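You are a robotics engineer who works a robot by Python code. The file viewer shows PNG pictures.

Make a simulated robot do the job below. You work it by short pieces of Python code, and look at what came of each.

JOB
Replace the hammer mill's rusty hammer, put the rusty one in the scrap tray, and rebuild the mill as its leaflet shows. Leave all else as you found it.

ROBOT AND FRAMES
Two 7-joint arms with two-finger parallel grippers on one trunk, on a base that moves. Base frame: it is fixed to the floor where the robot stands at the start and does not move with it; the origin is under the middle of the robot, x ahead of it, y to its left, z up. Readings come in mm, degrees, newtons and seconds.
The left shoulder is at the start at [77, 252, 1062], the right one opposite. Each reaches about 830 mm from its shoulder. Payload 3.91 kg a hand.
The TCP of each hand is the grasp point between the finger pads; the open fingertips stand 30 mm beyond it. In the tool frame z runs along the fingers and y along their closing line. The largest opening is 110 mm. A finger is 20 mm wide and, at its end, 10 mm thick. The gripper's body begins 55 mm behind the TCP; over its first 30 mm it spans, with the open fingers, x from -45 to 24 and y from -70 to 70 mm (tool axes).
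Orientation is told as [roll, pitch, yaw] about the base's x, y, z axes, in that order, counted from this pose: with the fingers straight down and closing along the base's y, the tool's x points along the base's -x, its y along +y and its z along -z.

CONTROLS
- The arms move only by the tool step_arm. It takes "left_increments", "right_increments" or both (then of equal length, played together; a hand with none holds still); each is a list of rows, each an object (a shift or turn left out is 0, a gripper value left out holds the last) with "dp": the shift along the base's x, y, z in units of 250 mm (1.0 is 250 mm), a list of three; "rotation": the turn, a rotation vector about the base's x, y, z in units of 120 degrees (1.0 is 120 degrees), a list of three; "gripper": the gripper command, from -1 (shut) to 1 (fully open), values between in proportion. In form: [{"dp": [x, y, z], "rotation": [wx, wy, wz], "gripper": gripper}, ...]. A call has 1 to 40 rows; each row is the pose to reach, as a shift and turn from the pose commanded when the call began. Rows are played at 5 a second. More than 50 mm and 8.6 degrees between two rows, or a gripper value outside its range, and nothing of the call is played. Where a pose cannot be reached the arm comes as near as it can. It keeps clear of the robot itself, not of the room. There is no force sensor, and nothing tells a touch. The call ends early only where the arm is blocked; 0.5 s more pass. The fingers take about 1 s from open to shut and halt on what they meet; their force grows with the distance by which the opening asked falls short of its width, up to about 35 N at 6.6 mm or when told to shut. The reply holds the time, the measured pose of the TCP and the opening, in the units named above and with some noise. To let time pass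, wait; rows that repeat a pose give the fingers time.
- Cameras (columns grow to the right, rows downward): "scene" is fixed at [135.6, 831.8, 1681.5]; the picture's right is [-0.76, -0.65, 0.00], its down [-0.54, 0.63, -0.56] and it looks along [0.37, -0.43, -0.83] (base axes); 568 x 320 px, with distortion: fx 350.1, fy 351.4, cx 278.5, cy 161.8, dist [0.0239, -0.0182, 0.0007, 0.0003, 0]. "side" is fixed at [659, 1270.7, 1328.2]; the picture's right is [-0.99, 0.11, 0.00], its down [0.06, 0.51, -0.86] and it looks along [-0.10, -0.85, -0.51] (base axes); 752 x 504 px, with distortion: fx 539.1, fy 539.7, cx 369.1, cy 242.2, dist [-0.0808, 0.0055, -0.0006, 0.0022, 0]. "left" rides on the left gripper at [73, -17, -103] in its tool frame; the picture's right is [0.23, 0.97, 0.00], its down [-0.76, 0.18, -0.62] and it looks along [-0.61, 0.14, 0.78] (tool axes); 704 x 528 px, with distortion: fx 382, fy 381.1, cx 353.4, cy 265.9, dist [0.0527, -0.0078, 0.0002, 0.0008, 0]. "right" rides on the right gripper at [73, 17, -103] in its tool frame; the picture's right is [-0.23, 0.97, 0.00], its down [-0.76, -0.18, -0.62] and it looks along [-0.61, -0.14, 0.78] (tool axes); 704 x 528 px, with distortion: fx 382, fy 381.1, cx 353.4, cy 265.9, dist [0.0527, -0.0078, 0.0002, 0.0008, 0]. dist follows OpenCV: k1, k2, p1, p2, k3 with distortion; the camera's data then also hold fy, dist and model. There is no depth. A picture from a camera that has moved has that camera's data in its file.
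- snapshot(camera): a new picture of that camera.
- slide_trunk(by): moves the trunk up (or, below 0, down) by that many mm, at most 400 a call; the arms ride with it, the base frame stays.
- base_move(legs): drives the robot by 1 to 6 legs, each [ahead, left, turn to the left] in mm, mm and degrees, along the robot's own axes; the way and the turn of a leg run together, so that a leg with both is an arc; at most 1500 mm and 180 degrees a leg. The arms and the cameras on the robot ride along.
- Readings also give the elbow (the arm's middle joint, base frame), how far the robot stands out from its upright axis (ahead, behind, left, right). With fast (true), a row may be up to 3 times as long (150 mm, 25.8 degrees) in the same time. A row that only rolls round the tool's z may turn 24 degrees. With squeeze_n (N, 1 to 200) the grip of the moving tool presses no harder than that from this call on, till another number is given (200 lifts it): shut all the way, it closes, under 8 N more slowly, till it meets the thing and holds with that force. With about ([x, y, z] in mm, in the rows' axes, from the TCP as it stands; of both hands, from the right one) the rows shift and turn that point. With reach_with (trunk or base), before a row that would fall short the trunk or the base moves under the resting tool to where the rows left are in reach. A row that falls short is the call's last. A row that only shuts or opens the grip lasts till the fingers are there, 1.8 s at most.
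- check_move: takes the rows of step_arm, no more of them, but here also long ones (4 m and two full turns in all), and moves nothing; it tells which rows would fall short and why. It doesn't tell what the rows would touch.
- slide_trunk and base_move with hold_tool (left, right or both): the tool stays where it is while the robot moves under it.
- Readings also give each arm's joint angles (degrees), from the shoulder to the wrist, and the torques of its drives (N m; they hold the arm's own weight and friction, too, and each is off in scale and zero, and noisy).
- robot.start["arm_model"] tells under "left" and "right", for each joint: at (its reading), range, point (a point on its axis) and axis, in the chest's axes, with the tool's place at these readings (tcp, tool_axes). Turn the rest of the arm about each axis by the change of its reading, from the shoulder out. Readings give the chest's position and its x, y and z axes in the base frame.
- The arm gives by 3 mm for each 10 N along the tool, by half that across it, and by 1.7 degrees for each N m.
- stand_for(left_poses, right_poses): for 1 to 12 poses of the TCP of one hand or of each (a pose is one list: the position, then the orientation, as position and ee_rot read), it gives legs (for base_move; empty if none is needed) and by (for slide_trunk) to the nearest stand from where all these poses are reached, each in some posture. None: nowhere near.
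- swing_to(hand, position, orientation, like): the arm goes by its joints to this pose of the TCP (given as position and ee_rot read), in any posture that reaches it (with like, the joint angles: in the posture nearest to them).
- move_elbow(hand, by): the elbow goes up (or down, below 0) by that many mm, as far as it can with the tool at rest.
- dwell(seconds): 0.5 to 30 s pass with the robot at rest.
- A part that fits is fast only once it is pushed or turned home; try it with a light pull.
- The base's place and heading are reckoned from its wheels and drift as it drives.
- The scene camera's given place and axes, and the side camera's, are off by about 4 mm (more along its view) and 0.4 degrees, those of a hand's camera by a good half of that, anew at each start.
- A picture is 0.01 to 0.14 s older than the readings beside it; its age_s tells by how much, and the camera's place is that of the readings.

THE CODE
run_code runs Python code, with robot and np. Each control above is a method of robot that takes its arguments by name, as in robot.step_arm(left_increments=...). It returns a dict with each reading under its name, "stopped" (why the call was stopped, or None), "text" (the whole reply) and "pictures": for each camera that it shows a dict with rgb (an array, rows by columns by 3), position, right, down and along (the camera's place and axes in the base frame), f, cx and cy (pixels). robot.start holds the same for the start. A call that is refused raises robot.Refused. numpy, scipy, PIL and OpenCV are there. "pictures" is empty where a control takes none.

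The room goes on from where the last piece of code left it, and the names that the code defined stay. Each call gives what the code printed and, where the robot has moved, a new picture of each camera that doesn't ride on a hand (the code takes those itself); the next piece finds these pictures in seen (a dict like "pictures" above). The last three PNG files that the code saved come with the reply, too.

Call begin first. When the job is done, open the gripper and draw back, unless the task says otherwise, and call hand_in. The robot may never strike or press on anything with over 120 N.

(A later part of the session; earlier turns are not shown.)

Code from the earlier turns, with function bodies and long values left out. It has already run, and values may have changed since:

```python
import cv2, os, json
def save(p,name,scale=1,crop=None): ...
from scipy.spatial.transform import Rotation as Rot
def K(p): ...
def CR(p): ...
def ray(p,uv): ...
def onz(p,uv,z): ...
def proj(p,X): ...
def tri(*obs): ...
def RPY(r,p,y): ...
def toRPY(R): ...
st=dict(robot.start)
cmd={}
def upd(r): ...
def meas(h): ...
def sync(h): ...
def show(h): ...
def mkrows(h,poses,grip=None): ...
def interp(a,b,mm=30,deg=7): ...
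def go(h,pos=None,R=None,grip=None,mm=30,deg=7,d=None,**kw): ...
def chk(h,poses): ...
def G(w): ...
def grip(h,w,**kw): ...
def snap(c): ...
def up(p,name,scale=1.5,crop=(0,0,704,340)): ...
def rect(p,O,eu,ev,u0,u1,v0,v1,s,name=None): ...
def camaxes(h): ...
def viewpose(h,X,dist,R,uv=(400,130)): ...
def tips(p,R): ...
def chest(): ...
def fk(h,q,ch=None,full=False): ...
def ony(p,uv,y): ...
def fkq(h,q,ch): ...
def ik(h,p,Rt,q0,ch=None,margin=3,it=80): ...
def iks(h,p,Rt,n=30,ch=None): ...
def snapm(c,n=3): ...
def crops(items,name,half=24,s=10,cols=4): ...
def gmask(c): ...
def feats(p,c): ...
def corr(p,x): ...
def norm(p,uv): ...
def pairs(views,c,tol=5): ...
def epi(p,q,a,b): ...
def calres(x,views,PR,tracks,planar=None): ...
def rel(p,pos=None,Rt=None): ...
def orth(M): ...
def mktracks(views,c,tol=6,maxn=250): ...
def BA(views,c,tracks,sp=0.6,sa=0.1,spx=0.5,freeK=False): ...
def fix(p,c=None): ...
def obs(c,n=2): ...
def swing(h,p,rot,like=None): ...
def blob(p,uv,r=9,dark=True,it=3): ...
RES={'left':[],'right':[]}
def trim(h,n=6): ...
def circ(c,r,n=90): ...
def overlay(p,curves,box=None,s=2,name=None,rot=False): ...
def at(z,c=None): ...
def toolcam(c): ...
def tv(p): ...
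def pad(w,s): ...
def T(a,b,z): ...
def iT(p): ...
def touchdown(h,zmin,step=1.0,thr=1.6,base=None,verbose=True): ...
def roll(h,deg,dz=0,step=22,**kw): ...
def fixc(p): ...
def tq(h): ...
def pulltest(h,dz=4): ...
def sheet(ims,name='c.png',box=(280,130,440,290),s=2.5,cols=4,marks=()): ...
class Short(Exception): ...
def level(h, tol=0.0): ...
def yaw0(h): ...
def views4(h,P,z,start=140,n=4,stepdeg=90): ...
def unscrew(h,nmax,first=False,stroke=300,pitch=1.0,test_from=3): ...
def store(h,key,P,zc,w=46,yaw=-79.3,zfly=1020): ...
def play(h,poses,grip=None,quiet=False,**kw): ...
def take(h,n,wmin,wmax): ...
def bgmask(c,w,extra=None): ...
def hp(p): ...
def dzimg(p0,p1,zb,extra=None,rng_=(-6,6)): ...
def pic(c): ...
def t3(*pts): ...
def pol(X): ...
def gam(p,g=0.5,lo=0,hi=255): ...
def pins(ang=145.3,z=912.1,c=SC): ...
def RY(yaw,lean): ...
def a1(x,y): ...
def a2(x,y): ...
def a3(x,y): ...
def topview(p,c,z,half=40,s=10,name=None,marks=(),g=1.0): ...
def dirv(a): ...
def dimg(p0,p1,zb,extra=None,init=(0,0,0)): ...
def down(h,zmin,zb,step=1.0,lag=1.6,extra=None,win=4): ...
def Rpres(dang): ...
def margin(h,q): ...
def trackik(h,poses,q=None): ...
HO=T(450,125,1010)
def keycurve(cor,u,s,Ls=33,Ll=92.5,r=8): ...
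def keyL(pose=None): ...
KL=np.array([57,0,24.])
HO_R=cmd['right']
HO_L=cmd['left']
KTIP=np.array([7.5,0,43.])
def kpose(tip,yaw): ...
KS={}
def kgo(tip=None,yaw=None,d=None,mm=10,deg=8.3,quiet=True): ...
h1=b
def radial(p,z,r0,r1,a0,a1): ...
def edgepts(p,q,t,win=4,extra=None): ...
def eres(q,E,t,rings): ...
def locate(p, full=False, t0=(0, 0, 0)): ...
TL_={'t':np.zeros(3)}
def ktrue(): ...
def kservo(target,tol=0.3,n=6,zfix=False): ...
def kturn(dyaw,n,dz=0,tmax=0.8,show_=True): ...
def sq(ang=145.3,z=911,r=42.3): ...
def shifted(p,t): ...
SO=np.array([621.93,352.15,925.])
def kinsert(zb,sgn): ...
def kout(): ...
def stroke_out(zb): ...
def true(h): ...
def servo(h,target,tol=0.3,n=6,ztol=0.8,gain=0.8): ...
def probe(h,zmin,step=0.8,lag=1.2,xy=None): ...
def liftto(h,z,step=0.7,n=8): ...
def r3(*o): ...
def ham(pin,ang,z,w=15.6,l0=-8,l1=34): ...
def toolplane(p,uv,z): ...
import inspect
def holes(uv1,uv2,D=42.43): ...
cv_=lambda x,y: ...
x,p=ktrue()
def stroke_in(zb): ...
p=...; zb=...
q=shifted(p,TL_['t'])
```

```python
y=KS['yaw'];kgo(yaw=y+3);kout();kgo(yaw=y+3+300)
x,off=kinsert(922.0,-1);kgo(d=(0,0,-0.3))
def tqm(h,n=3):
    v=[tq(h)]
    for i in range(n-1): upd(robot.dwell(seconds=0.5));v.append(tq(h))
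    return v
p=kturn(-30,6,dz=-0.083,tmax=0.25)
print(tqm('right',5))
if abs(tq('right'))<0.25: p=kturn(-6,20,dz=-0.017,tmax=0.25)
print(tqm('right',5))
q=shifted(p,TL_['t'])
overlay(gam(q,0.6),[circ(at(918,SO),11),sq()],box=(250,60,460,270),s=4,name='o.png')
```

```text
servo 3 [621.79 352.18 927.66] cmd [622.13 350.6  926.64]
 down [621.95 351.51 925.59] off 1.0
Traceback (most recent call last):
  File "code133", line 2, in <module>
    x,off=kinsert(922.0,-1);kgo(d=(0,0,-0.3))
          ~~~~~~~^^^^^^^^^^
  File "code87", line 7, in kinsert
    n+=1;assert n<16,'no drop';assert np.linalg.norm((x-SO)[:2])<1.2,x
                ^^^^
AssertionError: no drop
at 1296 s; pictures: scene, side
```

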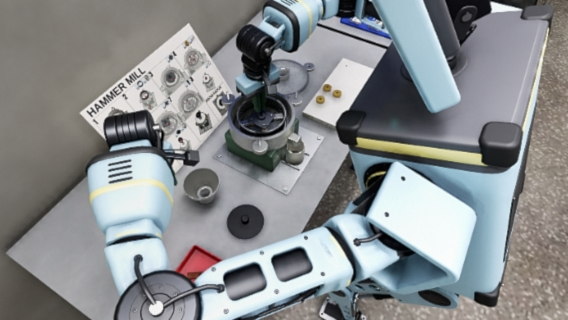

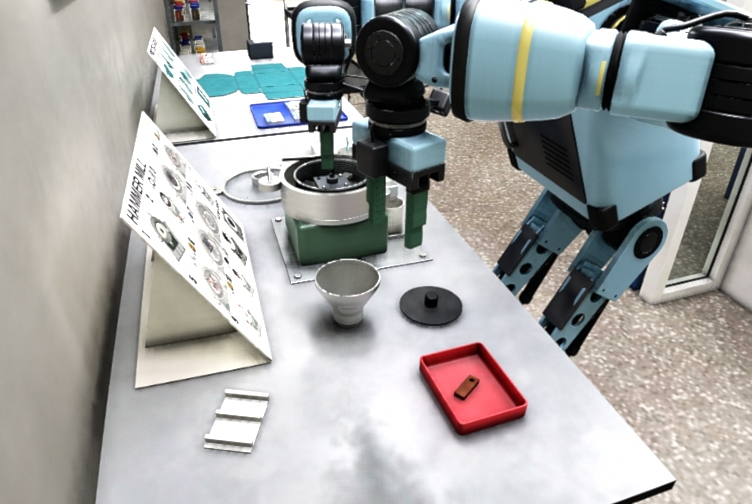

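```python
x,a=ktrue();print(x,KS,st['right_width'],tq('right'))
kgo(d=(0,0,5),mm=2);kgo(d=(0,0,7),mm=3)
kgo(yaw=50)
x,p=ktrue();print(x)
q=shifted(p,TL_['t'])
i1=overlay(gam(q,0.5),[circ(at(925.3,SO),5),x],box=(310,120,400,210),s=8)
i0=overlay(gam(shifted(a,locate(a,t0=TL_['t'])),0.5),[circ(at(925.3,SO),5)],box=(310,120,400,210),s=8)
save(np.hstack([i0,i1]),'o.png')
```

```text
[621.51 351.76 925.22] {'tip': array([622.13, 350.6 , 919.48]), 'yaw': -10.0} 4.4 0.1
[621.64 350.03 933.67]
at 1299 s; pictures: scene, side, o.png
```

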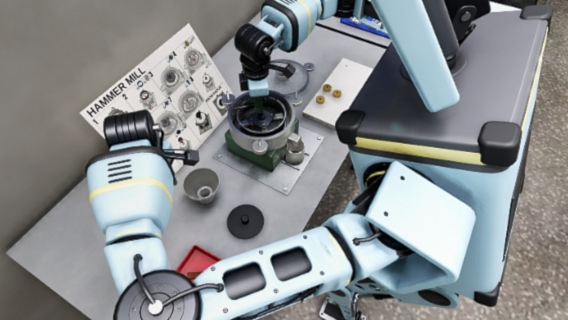

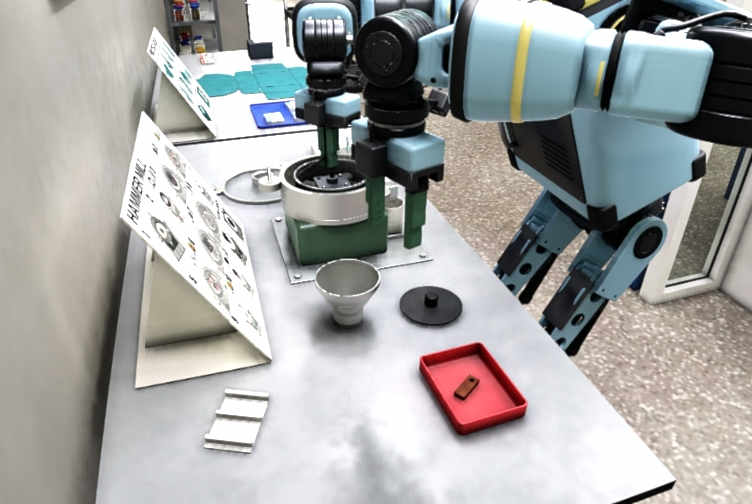

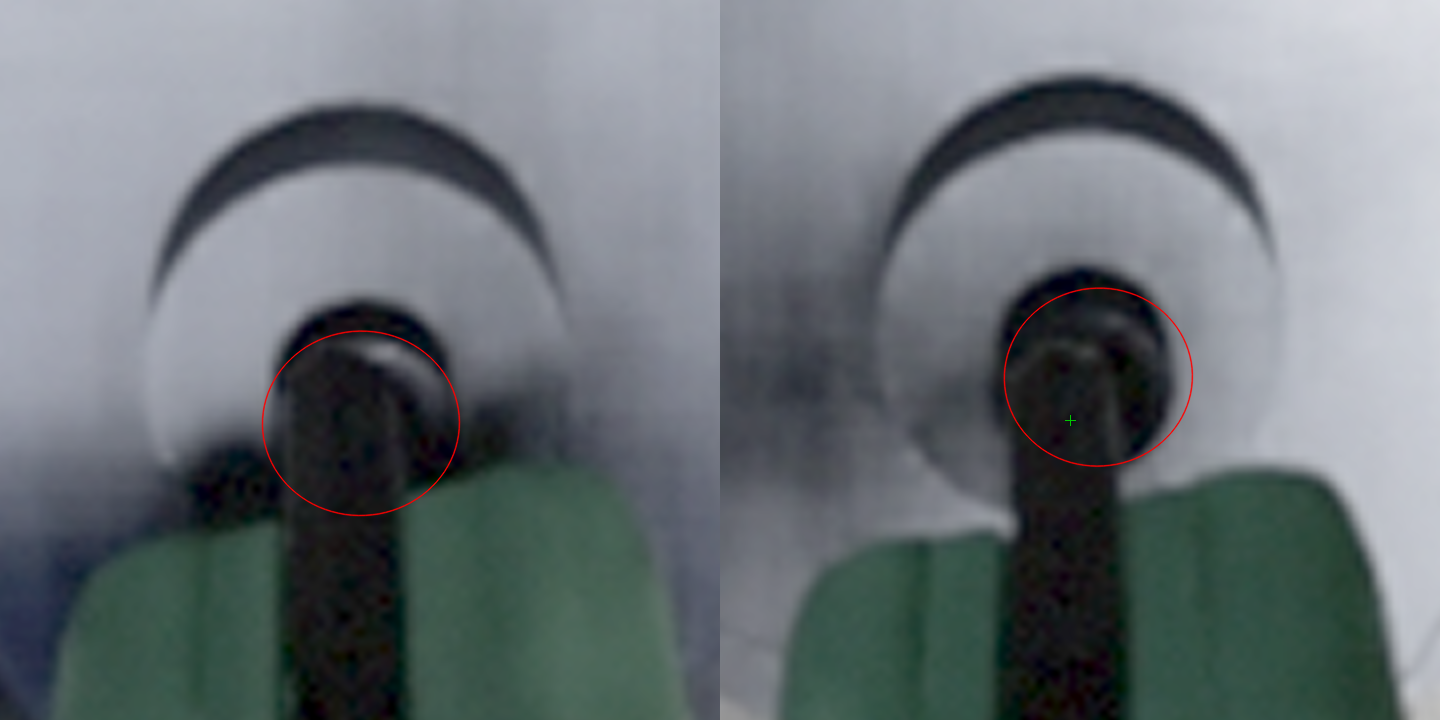

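```python
kgo(d=(0,0,20),mm=8)
x,p=ktrue();print(x)
tcr=toolcam('right')
kc_=keycurve(np.array([7.5,0,10.]),np.array([-1.,0,0]),np.array([0,0,1.]))
i1=overlay(gam(tv(p),0.5),[kc_,KTIP],box=(310,120,400,300),s=5)
i0=overlay(gam(tv(h1),0.5),[kc_,KTIP],box=(310,120,400,300),s=5) if isinstance(h1,dict) else i1*0
save(np.hstack([i0,i1]),'o.png');save(p,'r.png')
```

```text
[621.03 351.07 950.94]
at 1300 s; pictures: scene, side, o.png, r.png
```

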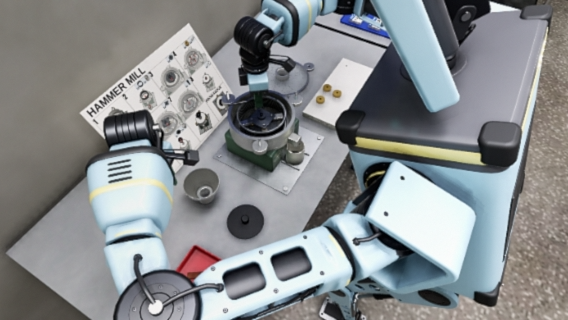

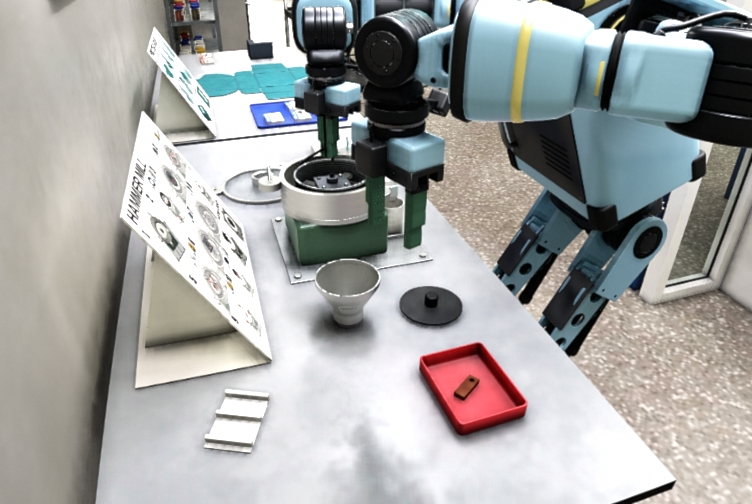

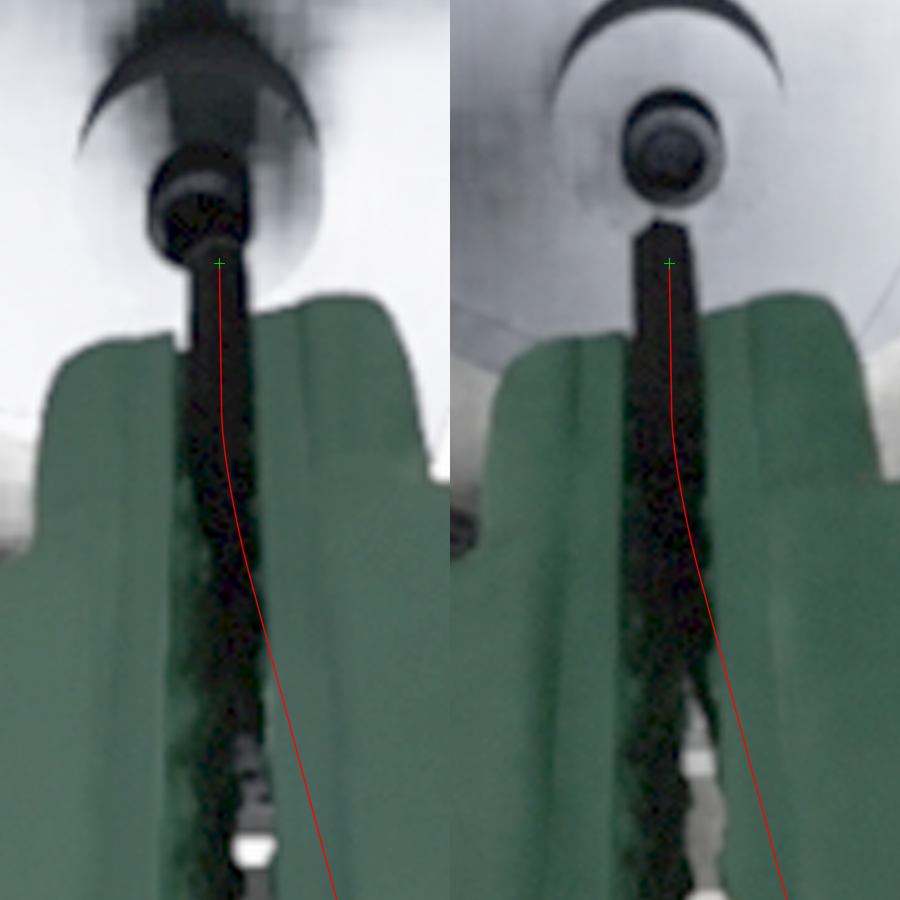

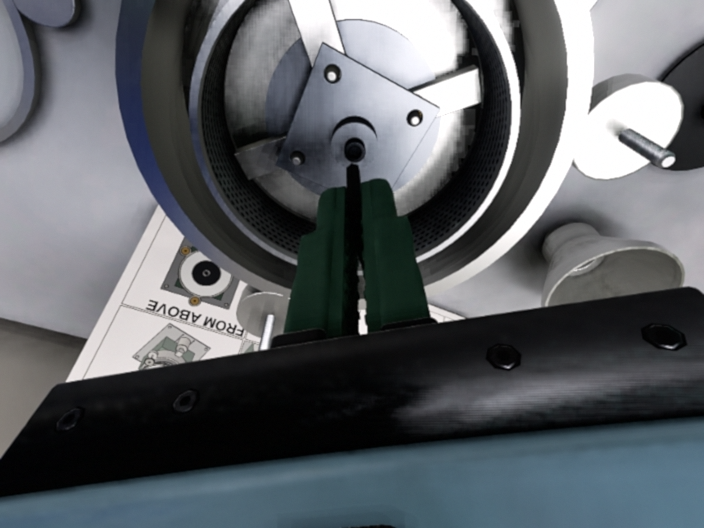

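```python
print(HO,HO_R,HO_L,iT(HO_L[0]),iT(HO_R[0]),KL)
Rl=Rpres(-90)
seq=[(T(520,380,1030),RPY(0,0,70)),(T(450,260,1030),Rl),(HO_L[0]+60*dirv(100.7),Rl)]
poses=[];cur=cmd['left']
for s_ in seq:
    poses+=interp(cur,s_,45,8.4);cur=s_
print(len(poses))
chk('left',poses)
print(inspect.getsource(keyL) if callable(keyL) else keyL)
```

```text
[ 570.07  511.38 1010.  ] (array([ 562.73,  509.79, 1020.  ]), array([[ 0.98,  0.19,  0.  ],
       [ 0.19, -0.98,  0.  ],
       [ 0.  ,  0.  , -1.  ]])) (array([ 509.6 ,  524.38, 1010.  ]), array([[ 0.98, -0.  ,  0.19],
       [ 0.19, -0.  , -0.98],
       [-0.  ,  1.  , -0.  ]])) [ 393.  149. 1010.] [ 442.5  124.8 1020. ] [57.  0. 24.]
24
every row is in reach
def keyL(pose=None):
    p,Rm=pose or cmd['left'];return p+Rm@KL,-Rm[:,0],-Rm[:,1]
at 1300 s; pictures: scene, side
```

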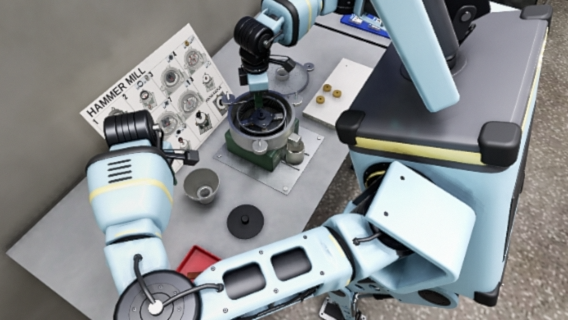

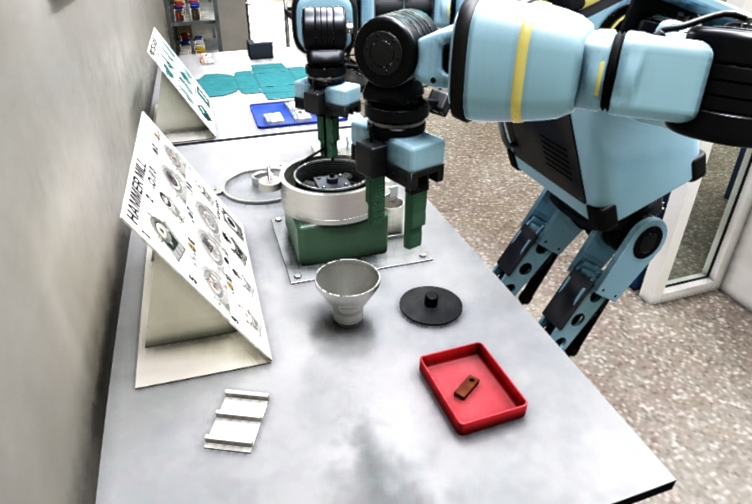

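```python
kgo(at(990,SO),mm=15);kgo(yaw=-169.3)
play('left',poses)
grip('left',30,quiet=True)
HOT=HO_R[0]+HO_R[1]@KTIP
kgo(HOT,mm=20,quiet=False)
a=pic('left');b=pic('right')
def kcur():
    p,Rm=cmd['right'];return kc_@Rm.T+p
overlay(fixc(a),[kcur(),cmd['right'][0]],box=(0,0,704,400),s=2,name='o.png')
```

```text
left pos [ 498.   582.9 1010.7] rot [90.2, 0.0, -168.9] w 60.0 err [-0.46 -0.43  0.7 ] [-0.2  -0.04  0.4 ] q [ 94  74 -99 112   4  52 -30]
right pos [ 562.3  509.9 1020.1] rot [0.1, 0.2, -169.0] w 4.4 err [-0.43  0.11  0.1 ] [-0.06 -0.22  0.3 ] q [121  -8 -94  76 -81  87  83]
at 1316 s; pictures: scene, side, o.png
```

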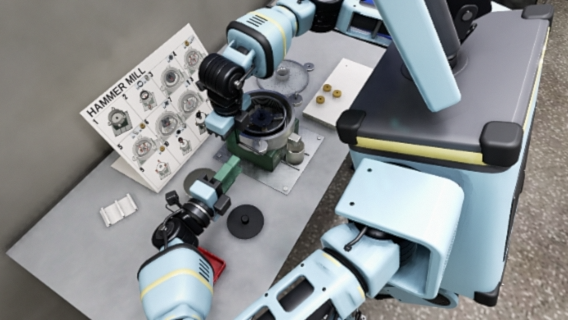

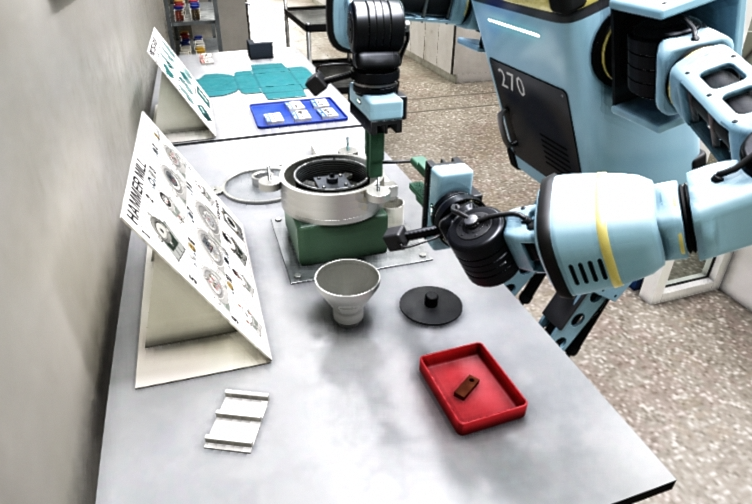

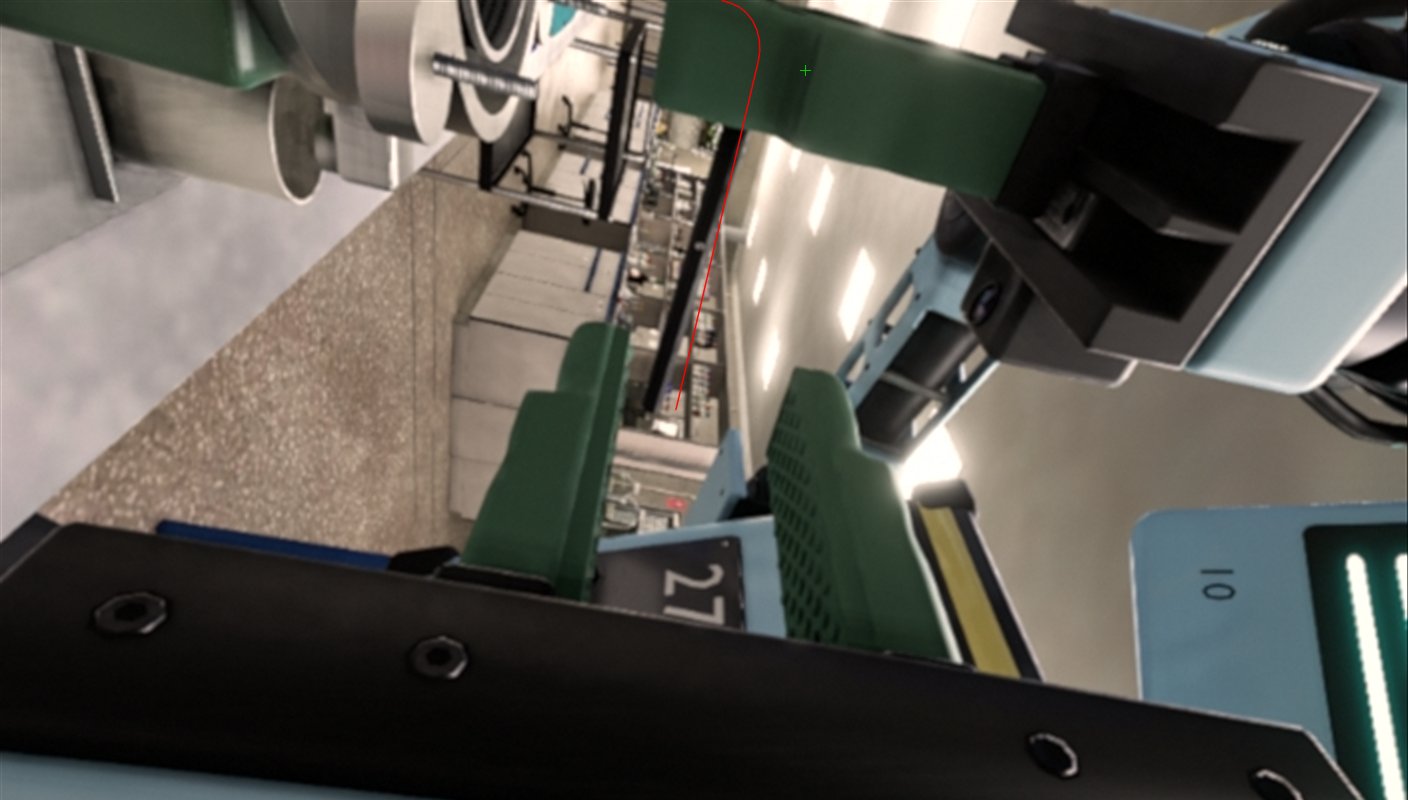

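```python
go('left',d=50*dirv(10.7),mm=15,quiet=True)
a=pic('left')
def keyplane(a,name='o.png',s=9,marks=()):
    p,Rm=cmd['right']
    im=rect(gam(fixc(a),0.7),p,Rm[:,0],Rm[:,2],-95,25,-15,55,s).copy()
    for x in range(-90,25,10): cv2.line(im,((x+95)*s,0),((x+95)*s,10),(255,0,0));cv2.putText(im,str(x),((x+95)*s-8,22),0,0.4,(255,0,0))
    for z in range(-10,55,10): cv2.line(im,(0,(z+15)*s),(10,(z+15)*s),(255,0,0));cv2.putText(im,str(z),(12,(z+15)*s+4),0,0.4,(255,0,0))
    for m in marks: cv2.polylines(im,[((m[:,[0,2]]+(95,15))*s).round().astype(np.int32)],False,(255,0,0),1,cv2.LINE_AA)
    save(im,name)
keyplane(a,marks=[kc_,np.array([[10,0,0],[10,0,30],[-10,0,30],[-10,0,0]])])
save(a,'l.png')
```

```text
at 1317 s; pictures: scene, side, o.png, l.png
```

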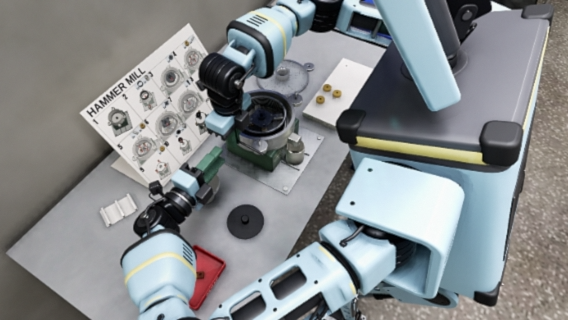

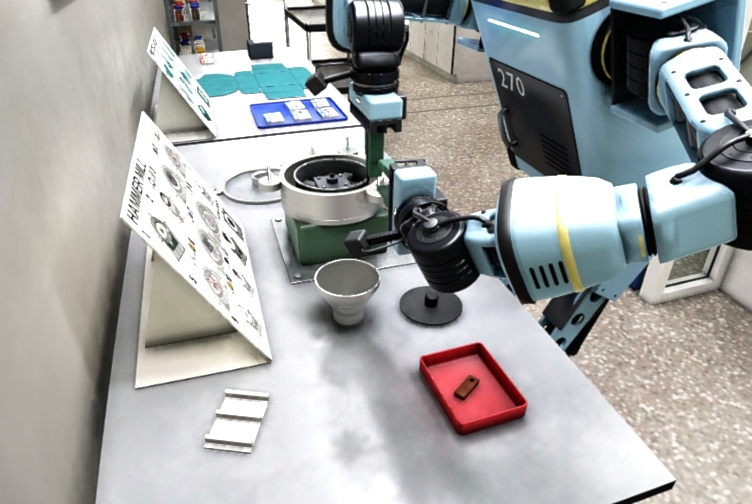

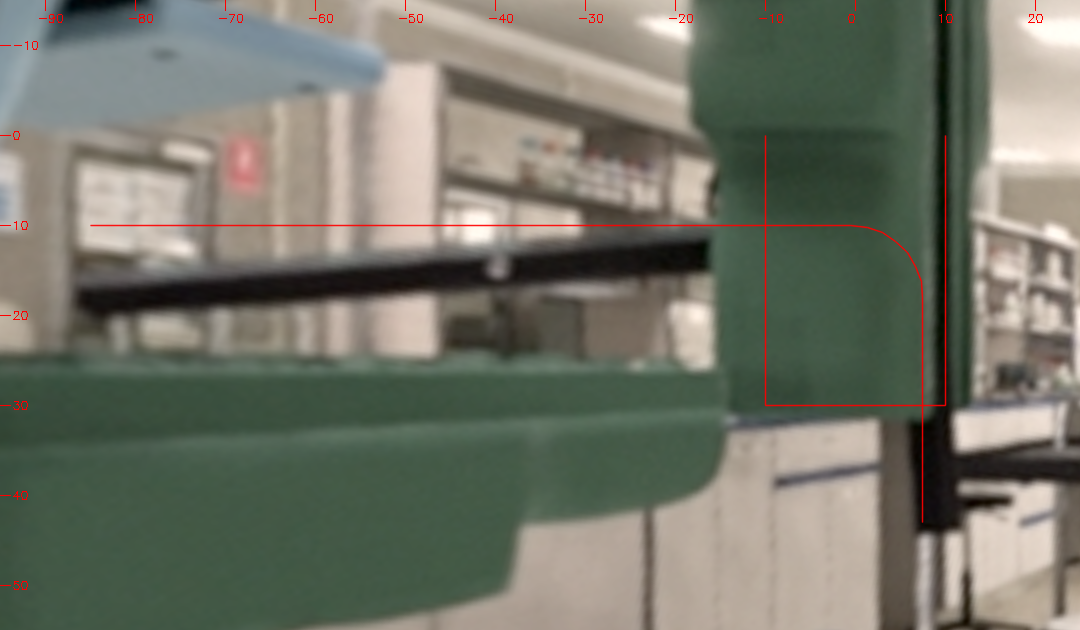

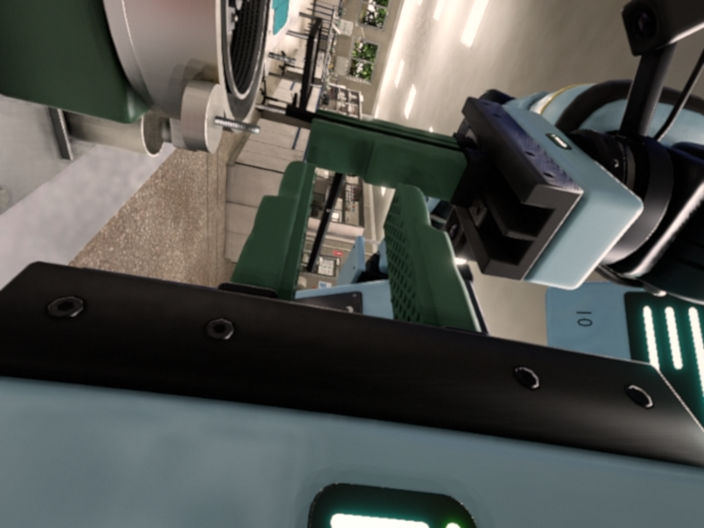

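```python
KTIP0=KTIP.copy();KTIP=np.array([9.1,0,43.]);KTILT=4.0
def kpose(tip,yaw):
    Rm=RPY(0,0,yaw)@Rot.from_rotvec([0,-KTILT,0],degrees=True).as_matrix();return np.array(tip,float)-Rm@KTIP,Rm
kgo(d=(0,0,0.01),quiet=False)
a=pic('left')
def keyplane2(a,name='o.png',s=9):
    R0_=RPY(0,0,KS['yaw']);p=KS['tip']-R0_@KTIP0
    im=rect(gam(fixc(a),0.7),p,R0_[:,0],R0_[:,2],-95,25,-15,55,s).copy()
    cv2.polylines(im,[((kc_[:,[0,2]]+(95,15))*s).round().astype(np.int32)],False,(255,0,0),1,cv2.LINE_AA)
    save(im,name)
keyplane2(a)
```

```text
right pos [ 563.4  510.1 1021.5] rot [-0.1, -4.0, -169.2] w 4.4 err [-0.73  0.05  0.96] [0.1  0.02 0.09] q [120  -8 -93  72 -78  89  80]
at 1318 s; pictures: scene, side, o.png
```

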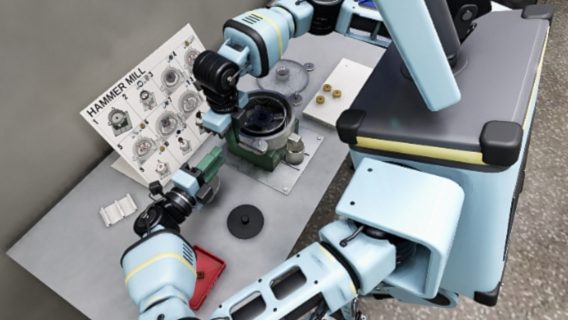

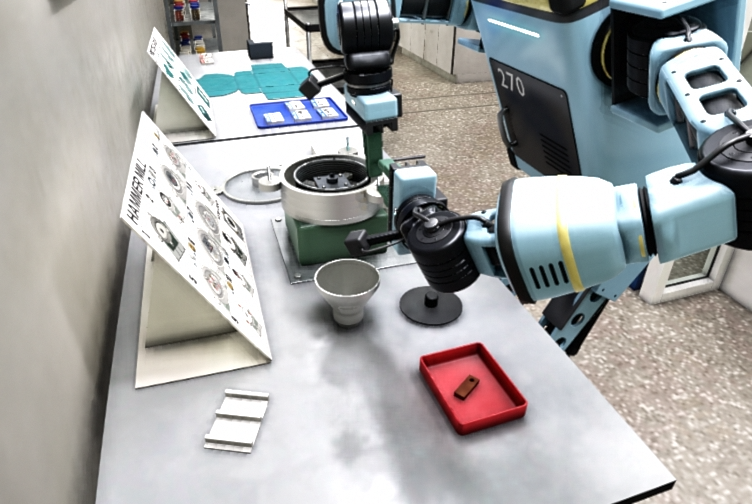

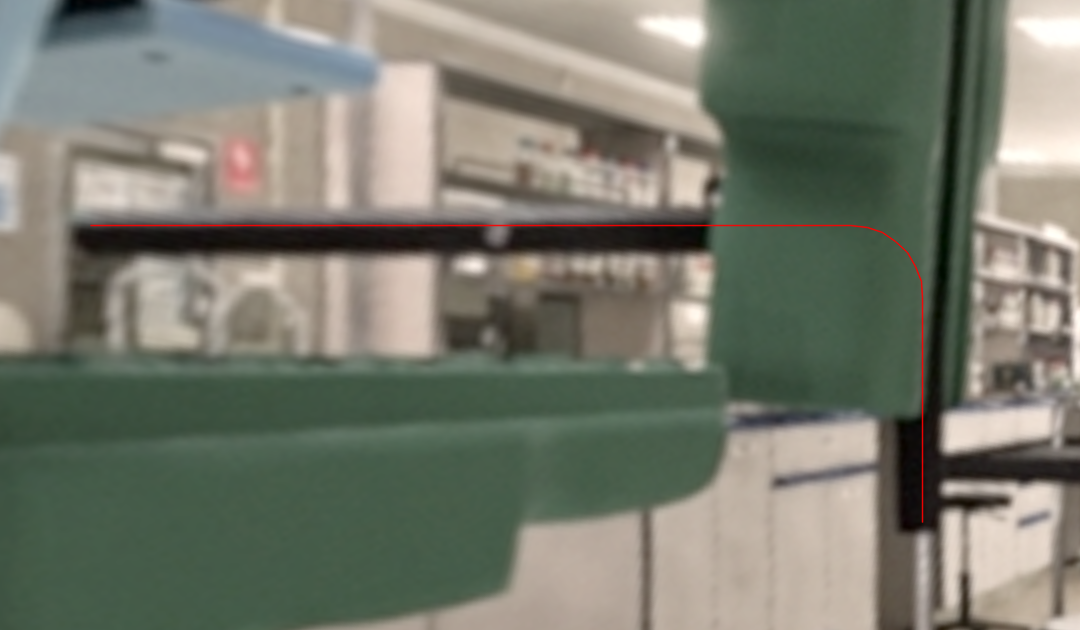

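```python
go('left',d=50*dirv(100.7),mm=20,quiet=True)
kgo(at(990,SO),mm=20);kgo(yaw=62)
kgo(at(940,SO),mm=10)
x=kservo(at(929.5,SO))
x,p=ktrue();print(x)
q=shifted(p,TL_['t'])
i1=overlay(gam(q,0.5),[circ(at(925.3,SO),4.3),x,circ(at(918,SO),11)],box=(310,120,400,210),s=8)
def kprobe(zb,step=0.6,lag=1.6):
    x,p=ktrue();g0=x[2]-KS['tip'][2];log=[]
    for i in range(25):
        d=np.array([0,0,-step]);d[:2]=np.clip((SO[:2]-x[:2])*0.5,-0.4,0.4)
        kgo(d=d);x,p=ktrue();g=x[2]-KS['tip'][2];g0=min(g0,g);log.append('%.1f:%.2f(%.2f,%.2f)'%(KS['tip'][2],x[2],x[0]-SO[0],x[1]-SO[1]))
        if g-g0>lag+0.6 or x[2]<zb-0.8: break
    print(' '.join(log));return x,p
x,p=kprobe(922.0)
q=shifted(p,TL_['t'])
i2=overlay(gam(q,0.5),[circ(at(925.3,SO),4.3),x,circ(at(918,SO),11)],box=(310,120,400,210),s=8)
save(np.hstack([i1,i2]),'o.png')
```

```text
servo 4 [621.96 352.35 929.31] cmd [621.16 352.02 929.22]
[621.96 352.34 929.33]
928.6:928.81(-0.22,-0.26) 928.0:928.07(-0.65,-0.59) 927.4:928.01(-0.41,-0.89) 926.8:927.50(-0.14,-0.36) 926.2:926.77(-0.43,-0.06) 925.6:926.20(-0.81,0.38) 925.0:925.56(-0.81,0.41) 924.4:925.15(0.18,0.39) 923.8:924.48(0.48,0.37) 923.2:924.24(0.40,0.57) 922.6:924.36(0.49,0.59) 922.0:923.09(0.43,0.54) 921.4:921.83(0.48,0.59) 920.8:921.88(0.50,0.60) 920.2:921.91(0.52,0.59) 919.6:921.91(0.51,0.61)
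at 1337 s; pictures: scene, side, o.png
```

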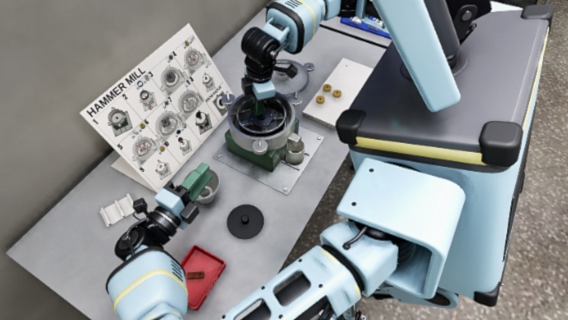

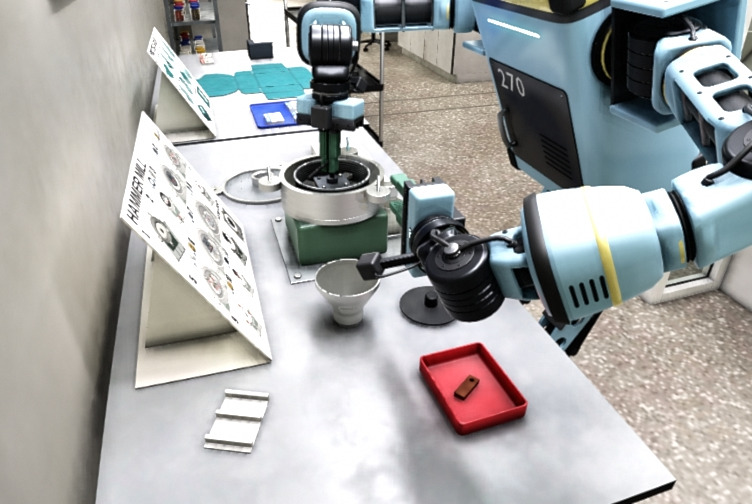

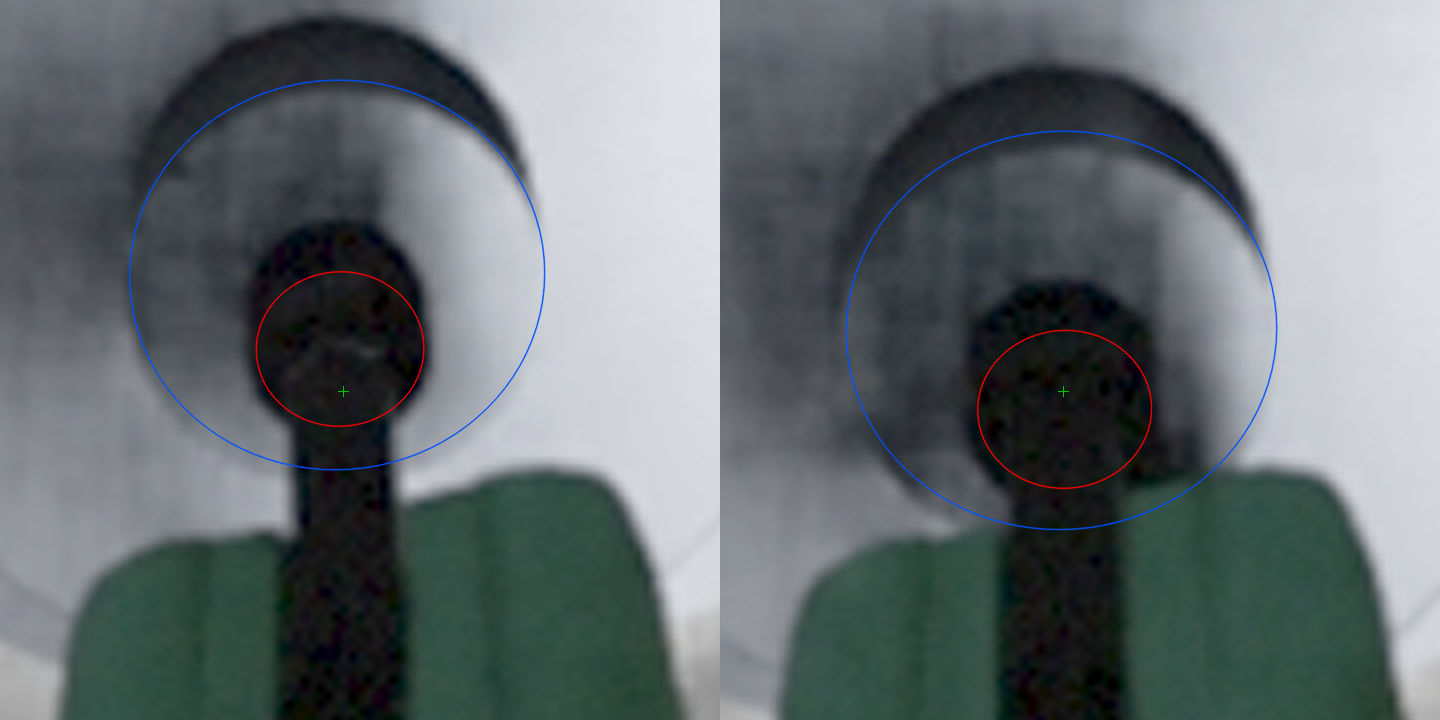

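```python
print(KS)
KTIP=np.array([9.6,0,43.]);KS['tip']=cmd['right'][0]+cmd['right'][1]@KTIP;print(KS)
kgo((621.5,352.0,920.3))
x,p=ktrue();print(x)
def tqm(h,n=3):
    v=[tq(h)]
    for i in range(n-1): upd(robot.dwell(seconds=0.5));v.append(tq(h))
    return v
p=kturn(-20,7,dz=-0.055,tmax=0.25)
print(tqm('right',5))
```

```text
{'tip': array([621.12, 350.44, 919.62]), 'yaw': 62}
{'tip': array([620.89, 350.  , 919.58]), 'yaw': 62}
[622.2  352.27 921.84]
42 920.2 [622.31 352.25 921.81] t7 0.12 w 4.4 yawerr 0.3
22 920.2 [622.15 352.22 921.69] t7 0.13 w 4.4 yawerr 0.4
2 920.1 [622.21 352.07 921.6 ] t7 0.04 w 4.4 yawerr 0.3
-18 920.1 [622.18 352.   921.51] t7 -0.1 w 4.4 yawerr 0.4
-38 920.0 [622.07 351.82 921.44] t7 0.03 w 4.4 yawerr 0.4
-58 920.0 [622.05 351.9  921.43] t7 0.05 w 4.4 yawerr 0.4
-78 919.9 [621.95 351.84 921.38] t7 -0.01 w 4.4 yawerr 0.1
[-0.01, -0.03, 0.03, -0.03, -0.03]
at 1347 s; pictures: scene, side
```

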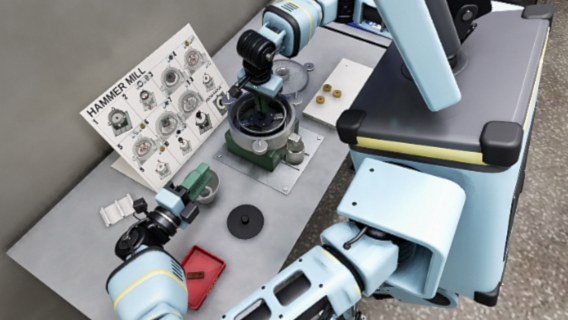

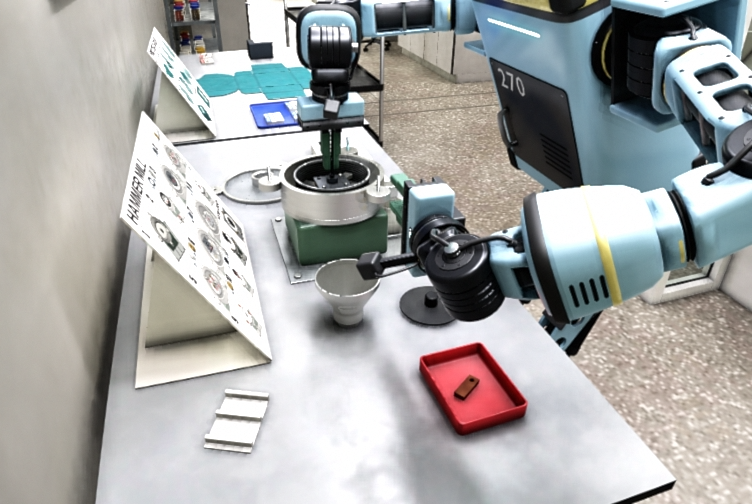

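```python
def ktight(step,n,tmax):
    for i in range(n):
        kgo(yaw=KS['yaw']-step,d=(0,0,-step/360));x,p=ktrue();t=tqm('right',2)
        print(round(KS['yaw'],1),x,'t7',t,'w',st['right_width'],'yawerr',RES['right'][-1][5].round(1))
        if abs(np.mean(t))>tmax or st['right_width']>5.3: print('stop');break
    return p
p=ktight(6,26,0.2)
q=shifted(p,TL_['t'])
overlay(gam(q,0.6),[circ(at(918,SO),11),sq()],box=(250,60,460,270),s=4,name='o.png')
```

```text
-84 [621.9  351.83 921.34] t7 [0.01, 0.0] w 4.4 yawerr 0.0
-90 [621.93 351.88 921.31] t7 [0.03, -0.07] w 4.4 yawerr 0.3
-96 [621.78 351.71 921.32] t7 [-0.06, -0.04] w 4.4 yawerr 0.5
-102 [621.62 351.87 921.27] t7 [0.04, 0.0] w 4.4 yawerr 0.3
-108 [621.59 351.92 921.28] t7 [0.06, 0.05] w 4.4 yawerr 0.3
-114 [621.67 351.92 921.26] t7 [0.06, -0.03] w 4.4 yawerr 0.1
-120 [621.76 351.92 921.23] t7 [-0.03, 0.01] w 4.4 yawerr 0.1
-126 [621.67 351.89 921.22] t7 [0.01, 0.03] w 4.4 yawerr 0.3
-132 [621.53 352.11 921.19] t7 [0.06, -0.05] w 4.4 yawerr 0.2
-138 [621.56 352.19 921.19] t7 [-0.12, -0.04] w 4.4 yawerr 0.3
-144 [621.64 352.08 921.16] t7 [0.09, 0.0] w 4.4 yawerr 0.3
-150 [621.58 352.06 921.19] t7 [0.18, -0.05] w 4.4 yawerr 0.4
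-156 [621.64 352.26 921.19] t7 [0.05, 0.04] w 4.4 yawerr 0.3
-162 [621.71 352.15 921.12] t7 [0.15, 0.08] w 4.4 yawerr 0.2
-168 [621.63 352.06 921.15] t7 [0.08, 0.05] w 4.4 yawerr 0.4
-174 [621.61 352.15 921.15] t7 [0.06, 0.11] w 4.4 yawerr 0.6
-180 [621.71 352.33 921.13] t7 [0.05, 0.06] w 4.4 yawerr 0.4
-186 [621.66 352.51 921.14] t7 [0.2, 0.1] w 4.4 yawerr 0.6
-192 [621.76 352.23 921.13] t7 [0.23, 0.26] w 4.4 yawerr 0.3
stop
at 1367 s; pictures: scene, side, o.png
```

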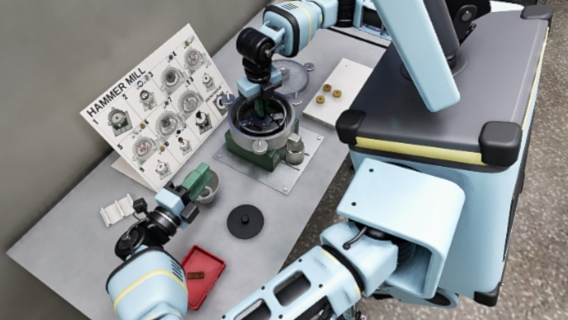

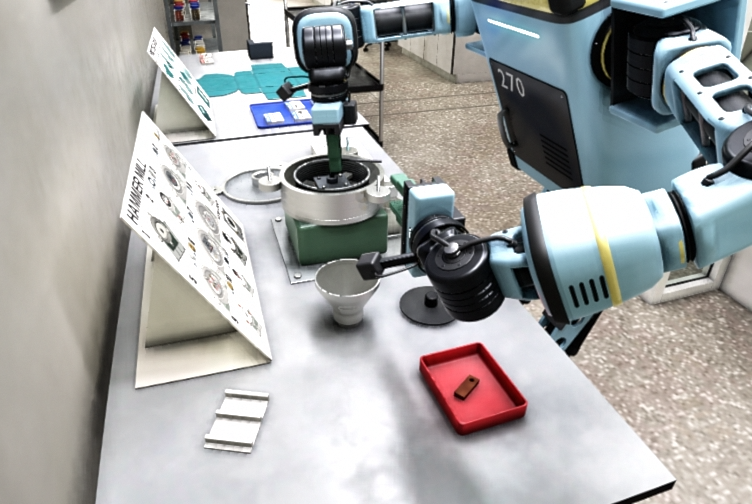

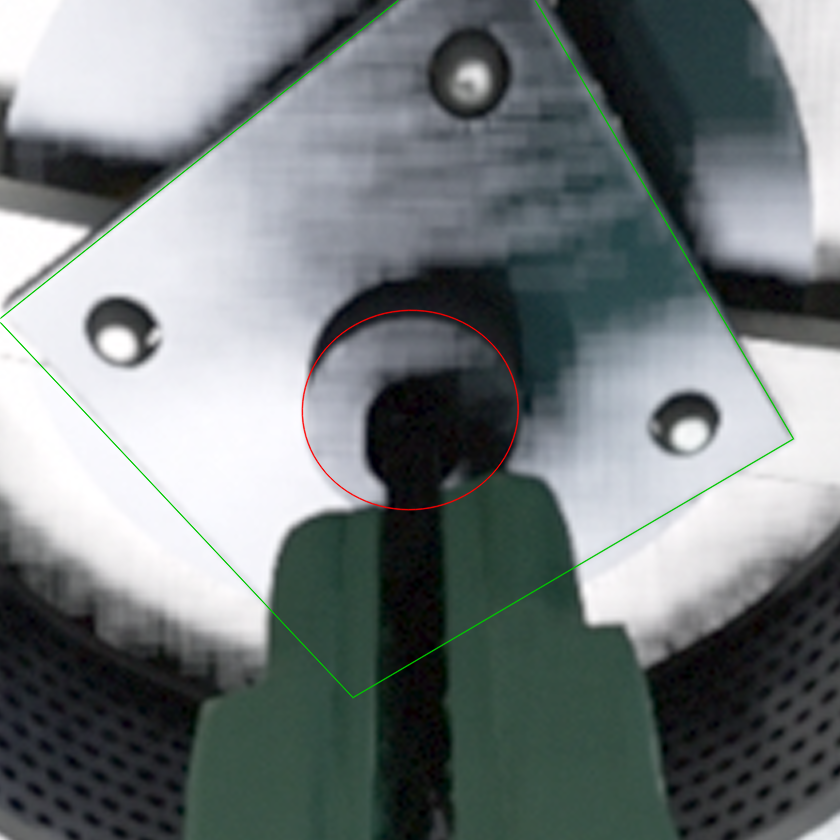

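```python
def ktight(step,n,tmax):
    for i in range(n):
        kgo(yaw=KS['yaw']-step,d=(0,0,-step/360));x,p=ktrue();t=tqm('right',3)
        print(round(KS['yaw'],1),x,'t7',t,'w',st['right_width'],'yawerr',RES['right'][-1][5].round(1))
        if abs(np.mean(t))>tmax or st['right_width']>5.3: print('stop');break
    return p
p=ktight(3,12,0.38)
q=shifted(p,TL_['t'])
overlay(gam(q,0.6),[circ(at(918,SO),11),sq()],box=(250,60,460,270),s=4,name='o.png')
```

```text
-195 [621.74 352.31 921.11] t7 [0.17, 0.17, 0.12] w 4.4 yawerr 0.4
-198 [621.68 352.36 921.15] t7 [0.11, 0.16, 0.11] w 4.4 yawerr 0.5
-201 [621.76 352.46 921.19] t7 [0.27, 0.19, 0.21] w 4.4 yawerr 0.7
-204 [621.83 352.41 921.13] t7 [0.2, 0.19, 0.2] w 4.4 yawerr 0.7
-207 [621.7  352.4  921.17] t7 [0.21, 0.18, 0.09] w 4.4 yawerr 0.2
-210 [621.59 352.43 921.13] t7 [0.23, 0.21, 0.21] w 4.4 yawerr 0.6
-213 [621.63 352.44 921.12] t7 [0.18, 0.2, 0.2] w 4.4 yawerr 0.5
-216 [621.8  352.46 921.11] t7 [0.16, 0.16, 0.2] w 4.4 yawerr 0.6
-219 [621.84 352.49 921.13] t7 [0.29, 0.16, 0.19] w 4.4 yawerr 0.7
-222 [621.75 352.39 921.1 ] t7 [0.33, 0.23, 0.18] w 4.4 yawerr 0.4
-225 [621.78 352.72 921.14] t7 [0.2, 0.28, 0.21] w 4.4 yawerr 0.7
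-228 [621.77 352.75 921.11] t7 [0.39, 0.23, 0.22] w 4.4 yawerr 0.6
at 1385 s; pictures: scene, side, o.png
```

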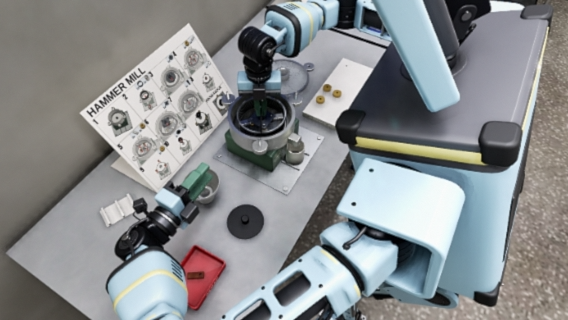

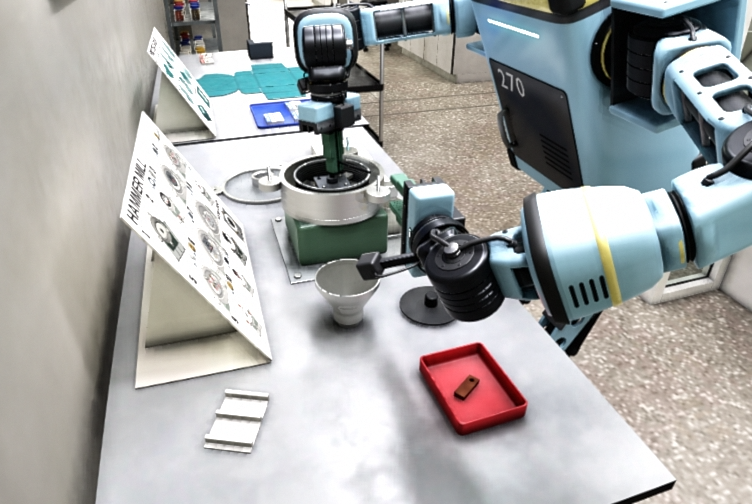

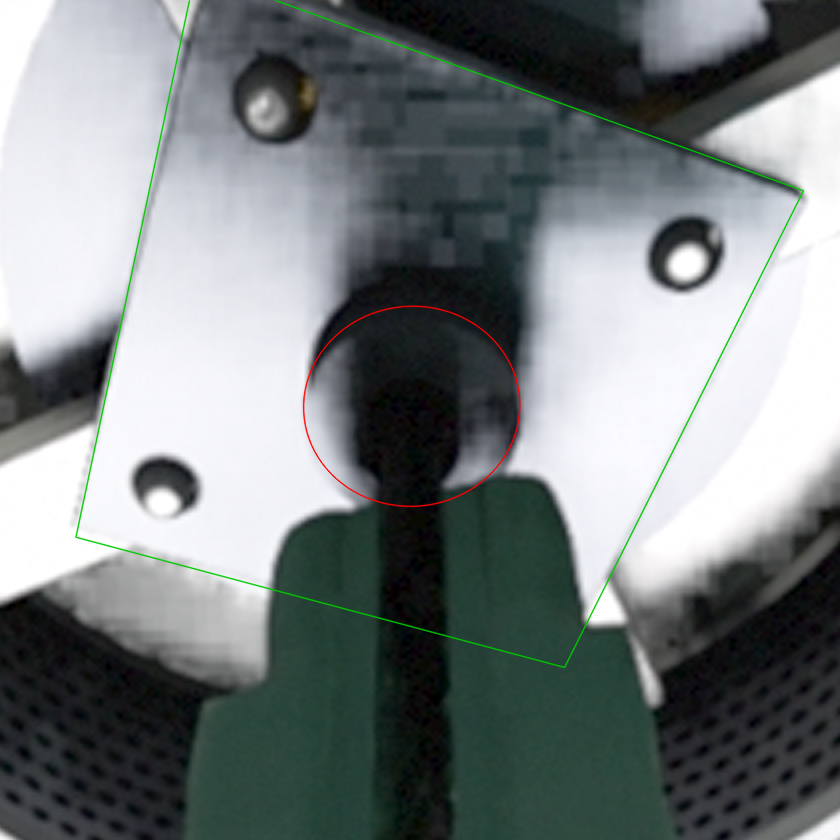

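```python
print(st['right_joint angles'])
p=ktight(3,8,0.36)
print(tqm('right',8),st['right_joint angles'])
```

```text
[103.5, 20.3, -82.2, 97.2, -95.0, 92.5, 134.6]
-231 [621.83 352.75 921.14] t7 [0.36, 0.22, 0.21] w 4.4 yawerr 0.6
-234 [621.97 352.71 921.09] t7 [0.35, 0.15, 0.26] w 4.4 yawerr 0.7
-237 [622.01 352.72 921.09] t7 [0.2, 0.25, 0.25] w 4.4 yawerr 0.7
-240 [621.89 352.62 921.06] t7 [0.41, 0.3, 0.26] w 4.4 yawerr 0.6
-243 [621.95 352.6  921.09] t7 [0.26, 0.29, 0.2] w 4.4 yawerr 0.8
-246 [621.99 352.66 921.04] t7 [0.31, 0.37, 0.31] w 4.4 yawerr 0.6
-249 [621.94 352.61 921.09] t7 [0.32, 0.32, 0.31] w 4.4 yawerr 0.7
-252 [621.94 352.55 921.05] t7 [0.51, 0.29, 0.32] w 4.4 yawerr 0.8
stop
[0.32, 0.26, 0.28, 0.23, 0.25, 0.24, 0.36, 0.29] [103.4, 20.5, -82.5, 98.2, -96.8, 91.4, 159.0]
at 1401 s; pictures: scene, side
```

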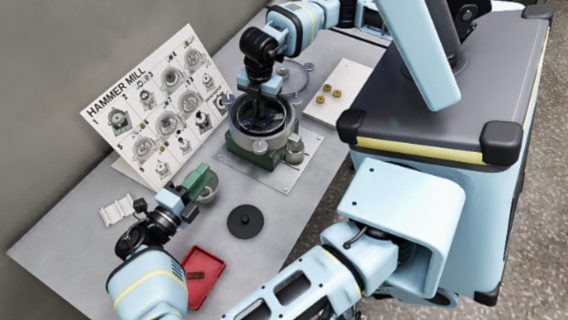

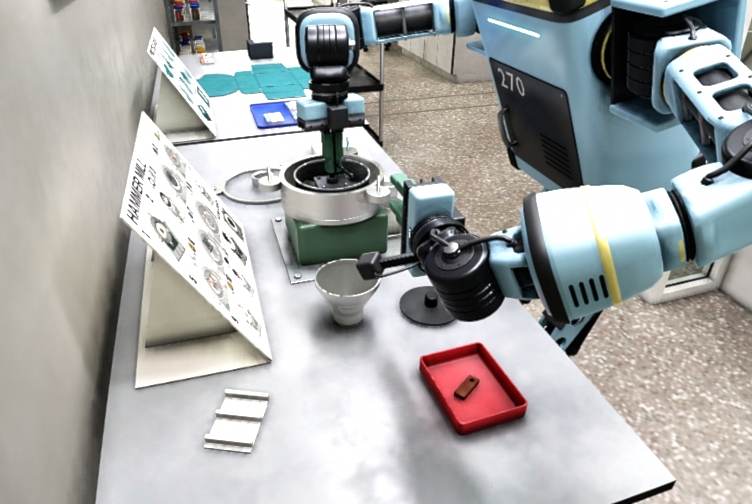

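```python
kgo(yaw=KS['yaw']+2);print(tqm('right',3))
kgo(d=(0,0,3),mm=1);print(ktrue()[0]);kgo(d=(0,0,4),mm=1.5);print(ktrue()[0]);kgo(d=(0,0,25),mm=5)
kgo(yaw=-169.3)
x,p=ktrue();print(x,st['right_width'])
q=shifted(p,TL_['t'])
overlay(gam(q,0.6),[circ(at(918,SO),11),sq()],box=(230,20,480,270),s=4,name='o.png')
```

```text
[0.04, -0.01, 0.08]
[621.95 352.43 921.03]
[621.81 352.42 921.19]
[619.95 350.95 952.  ] 4.4
at 1408 s; pictures: scene, side, o.png
```

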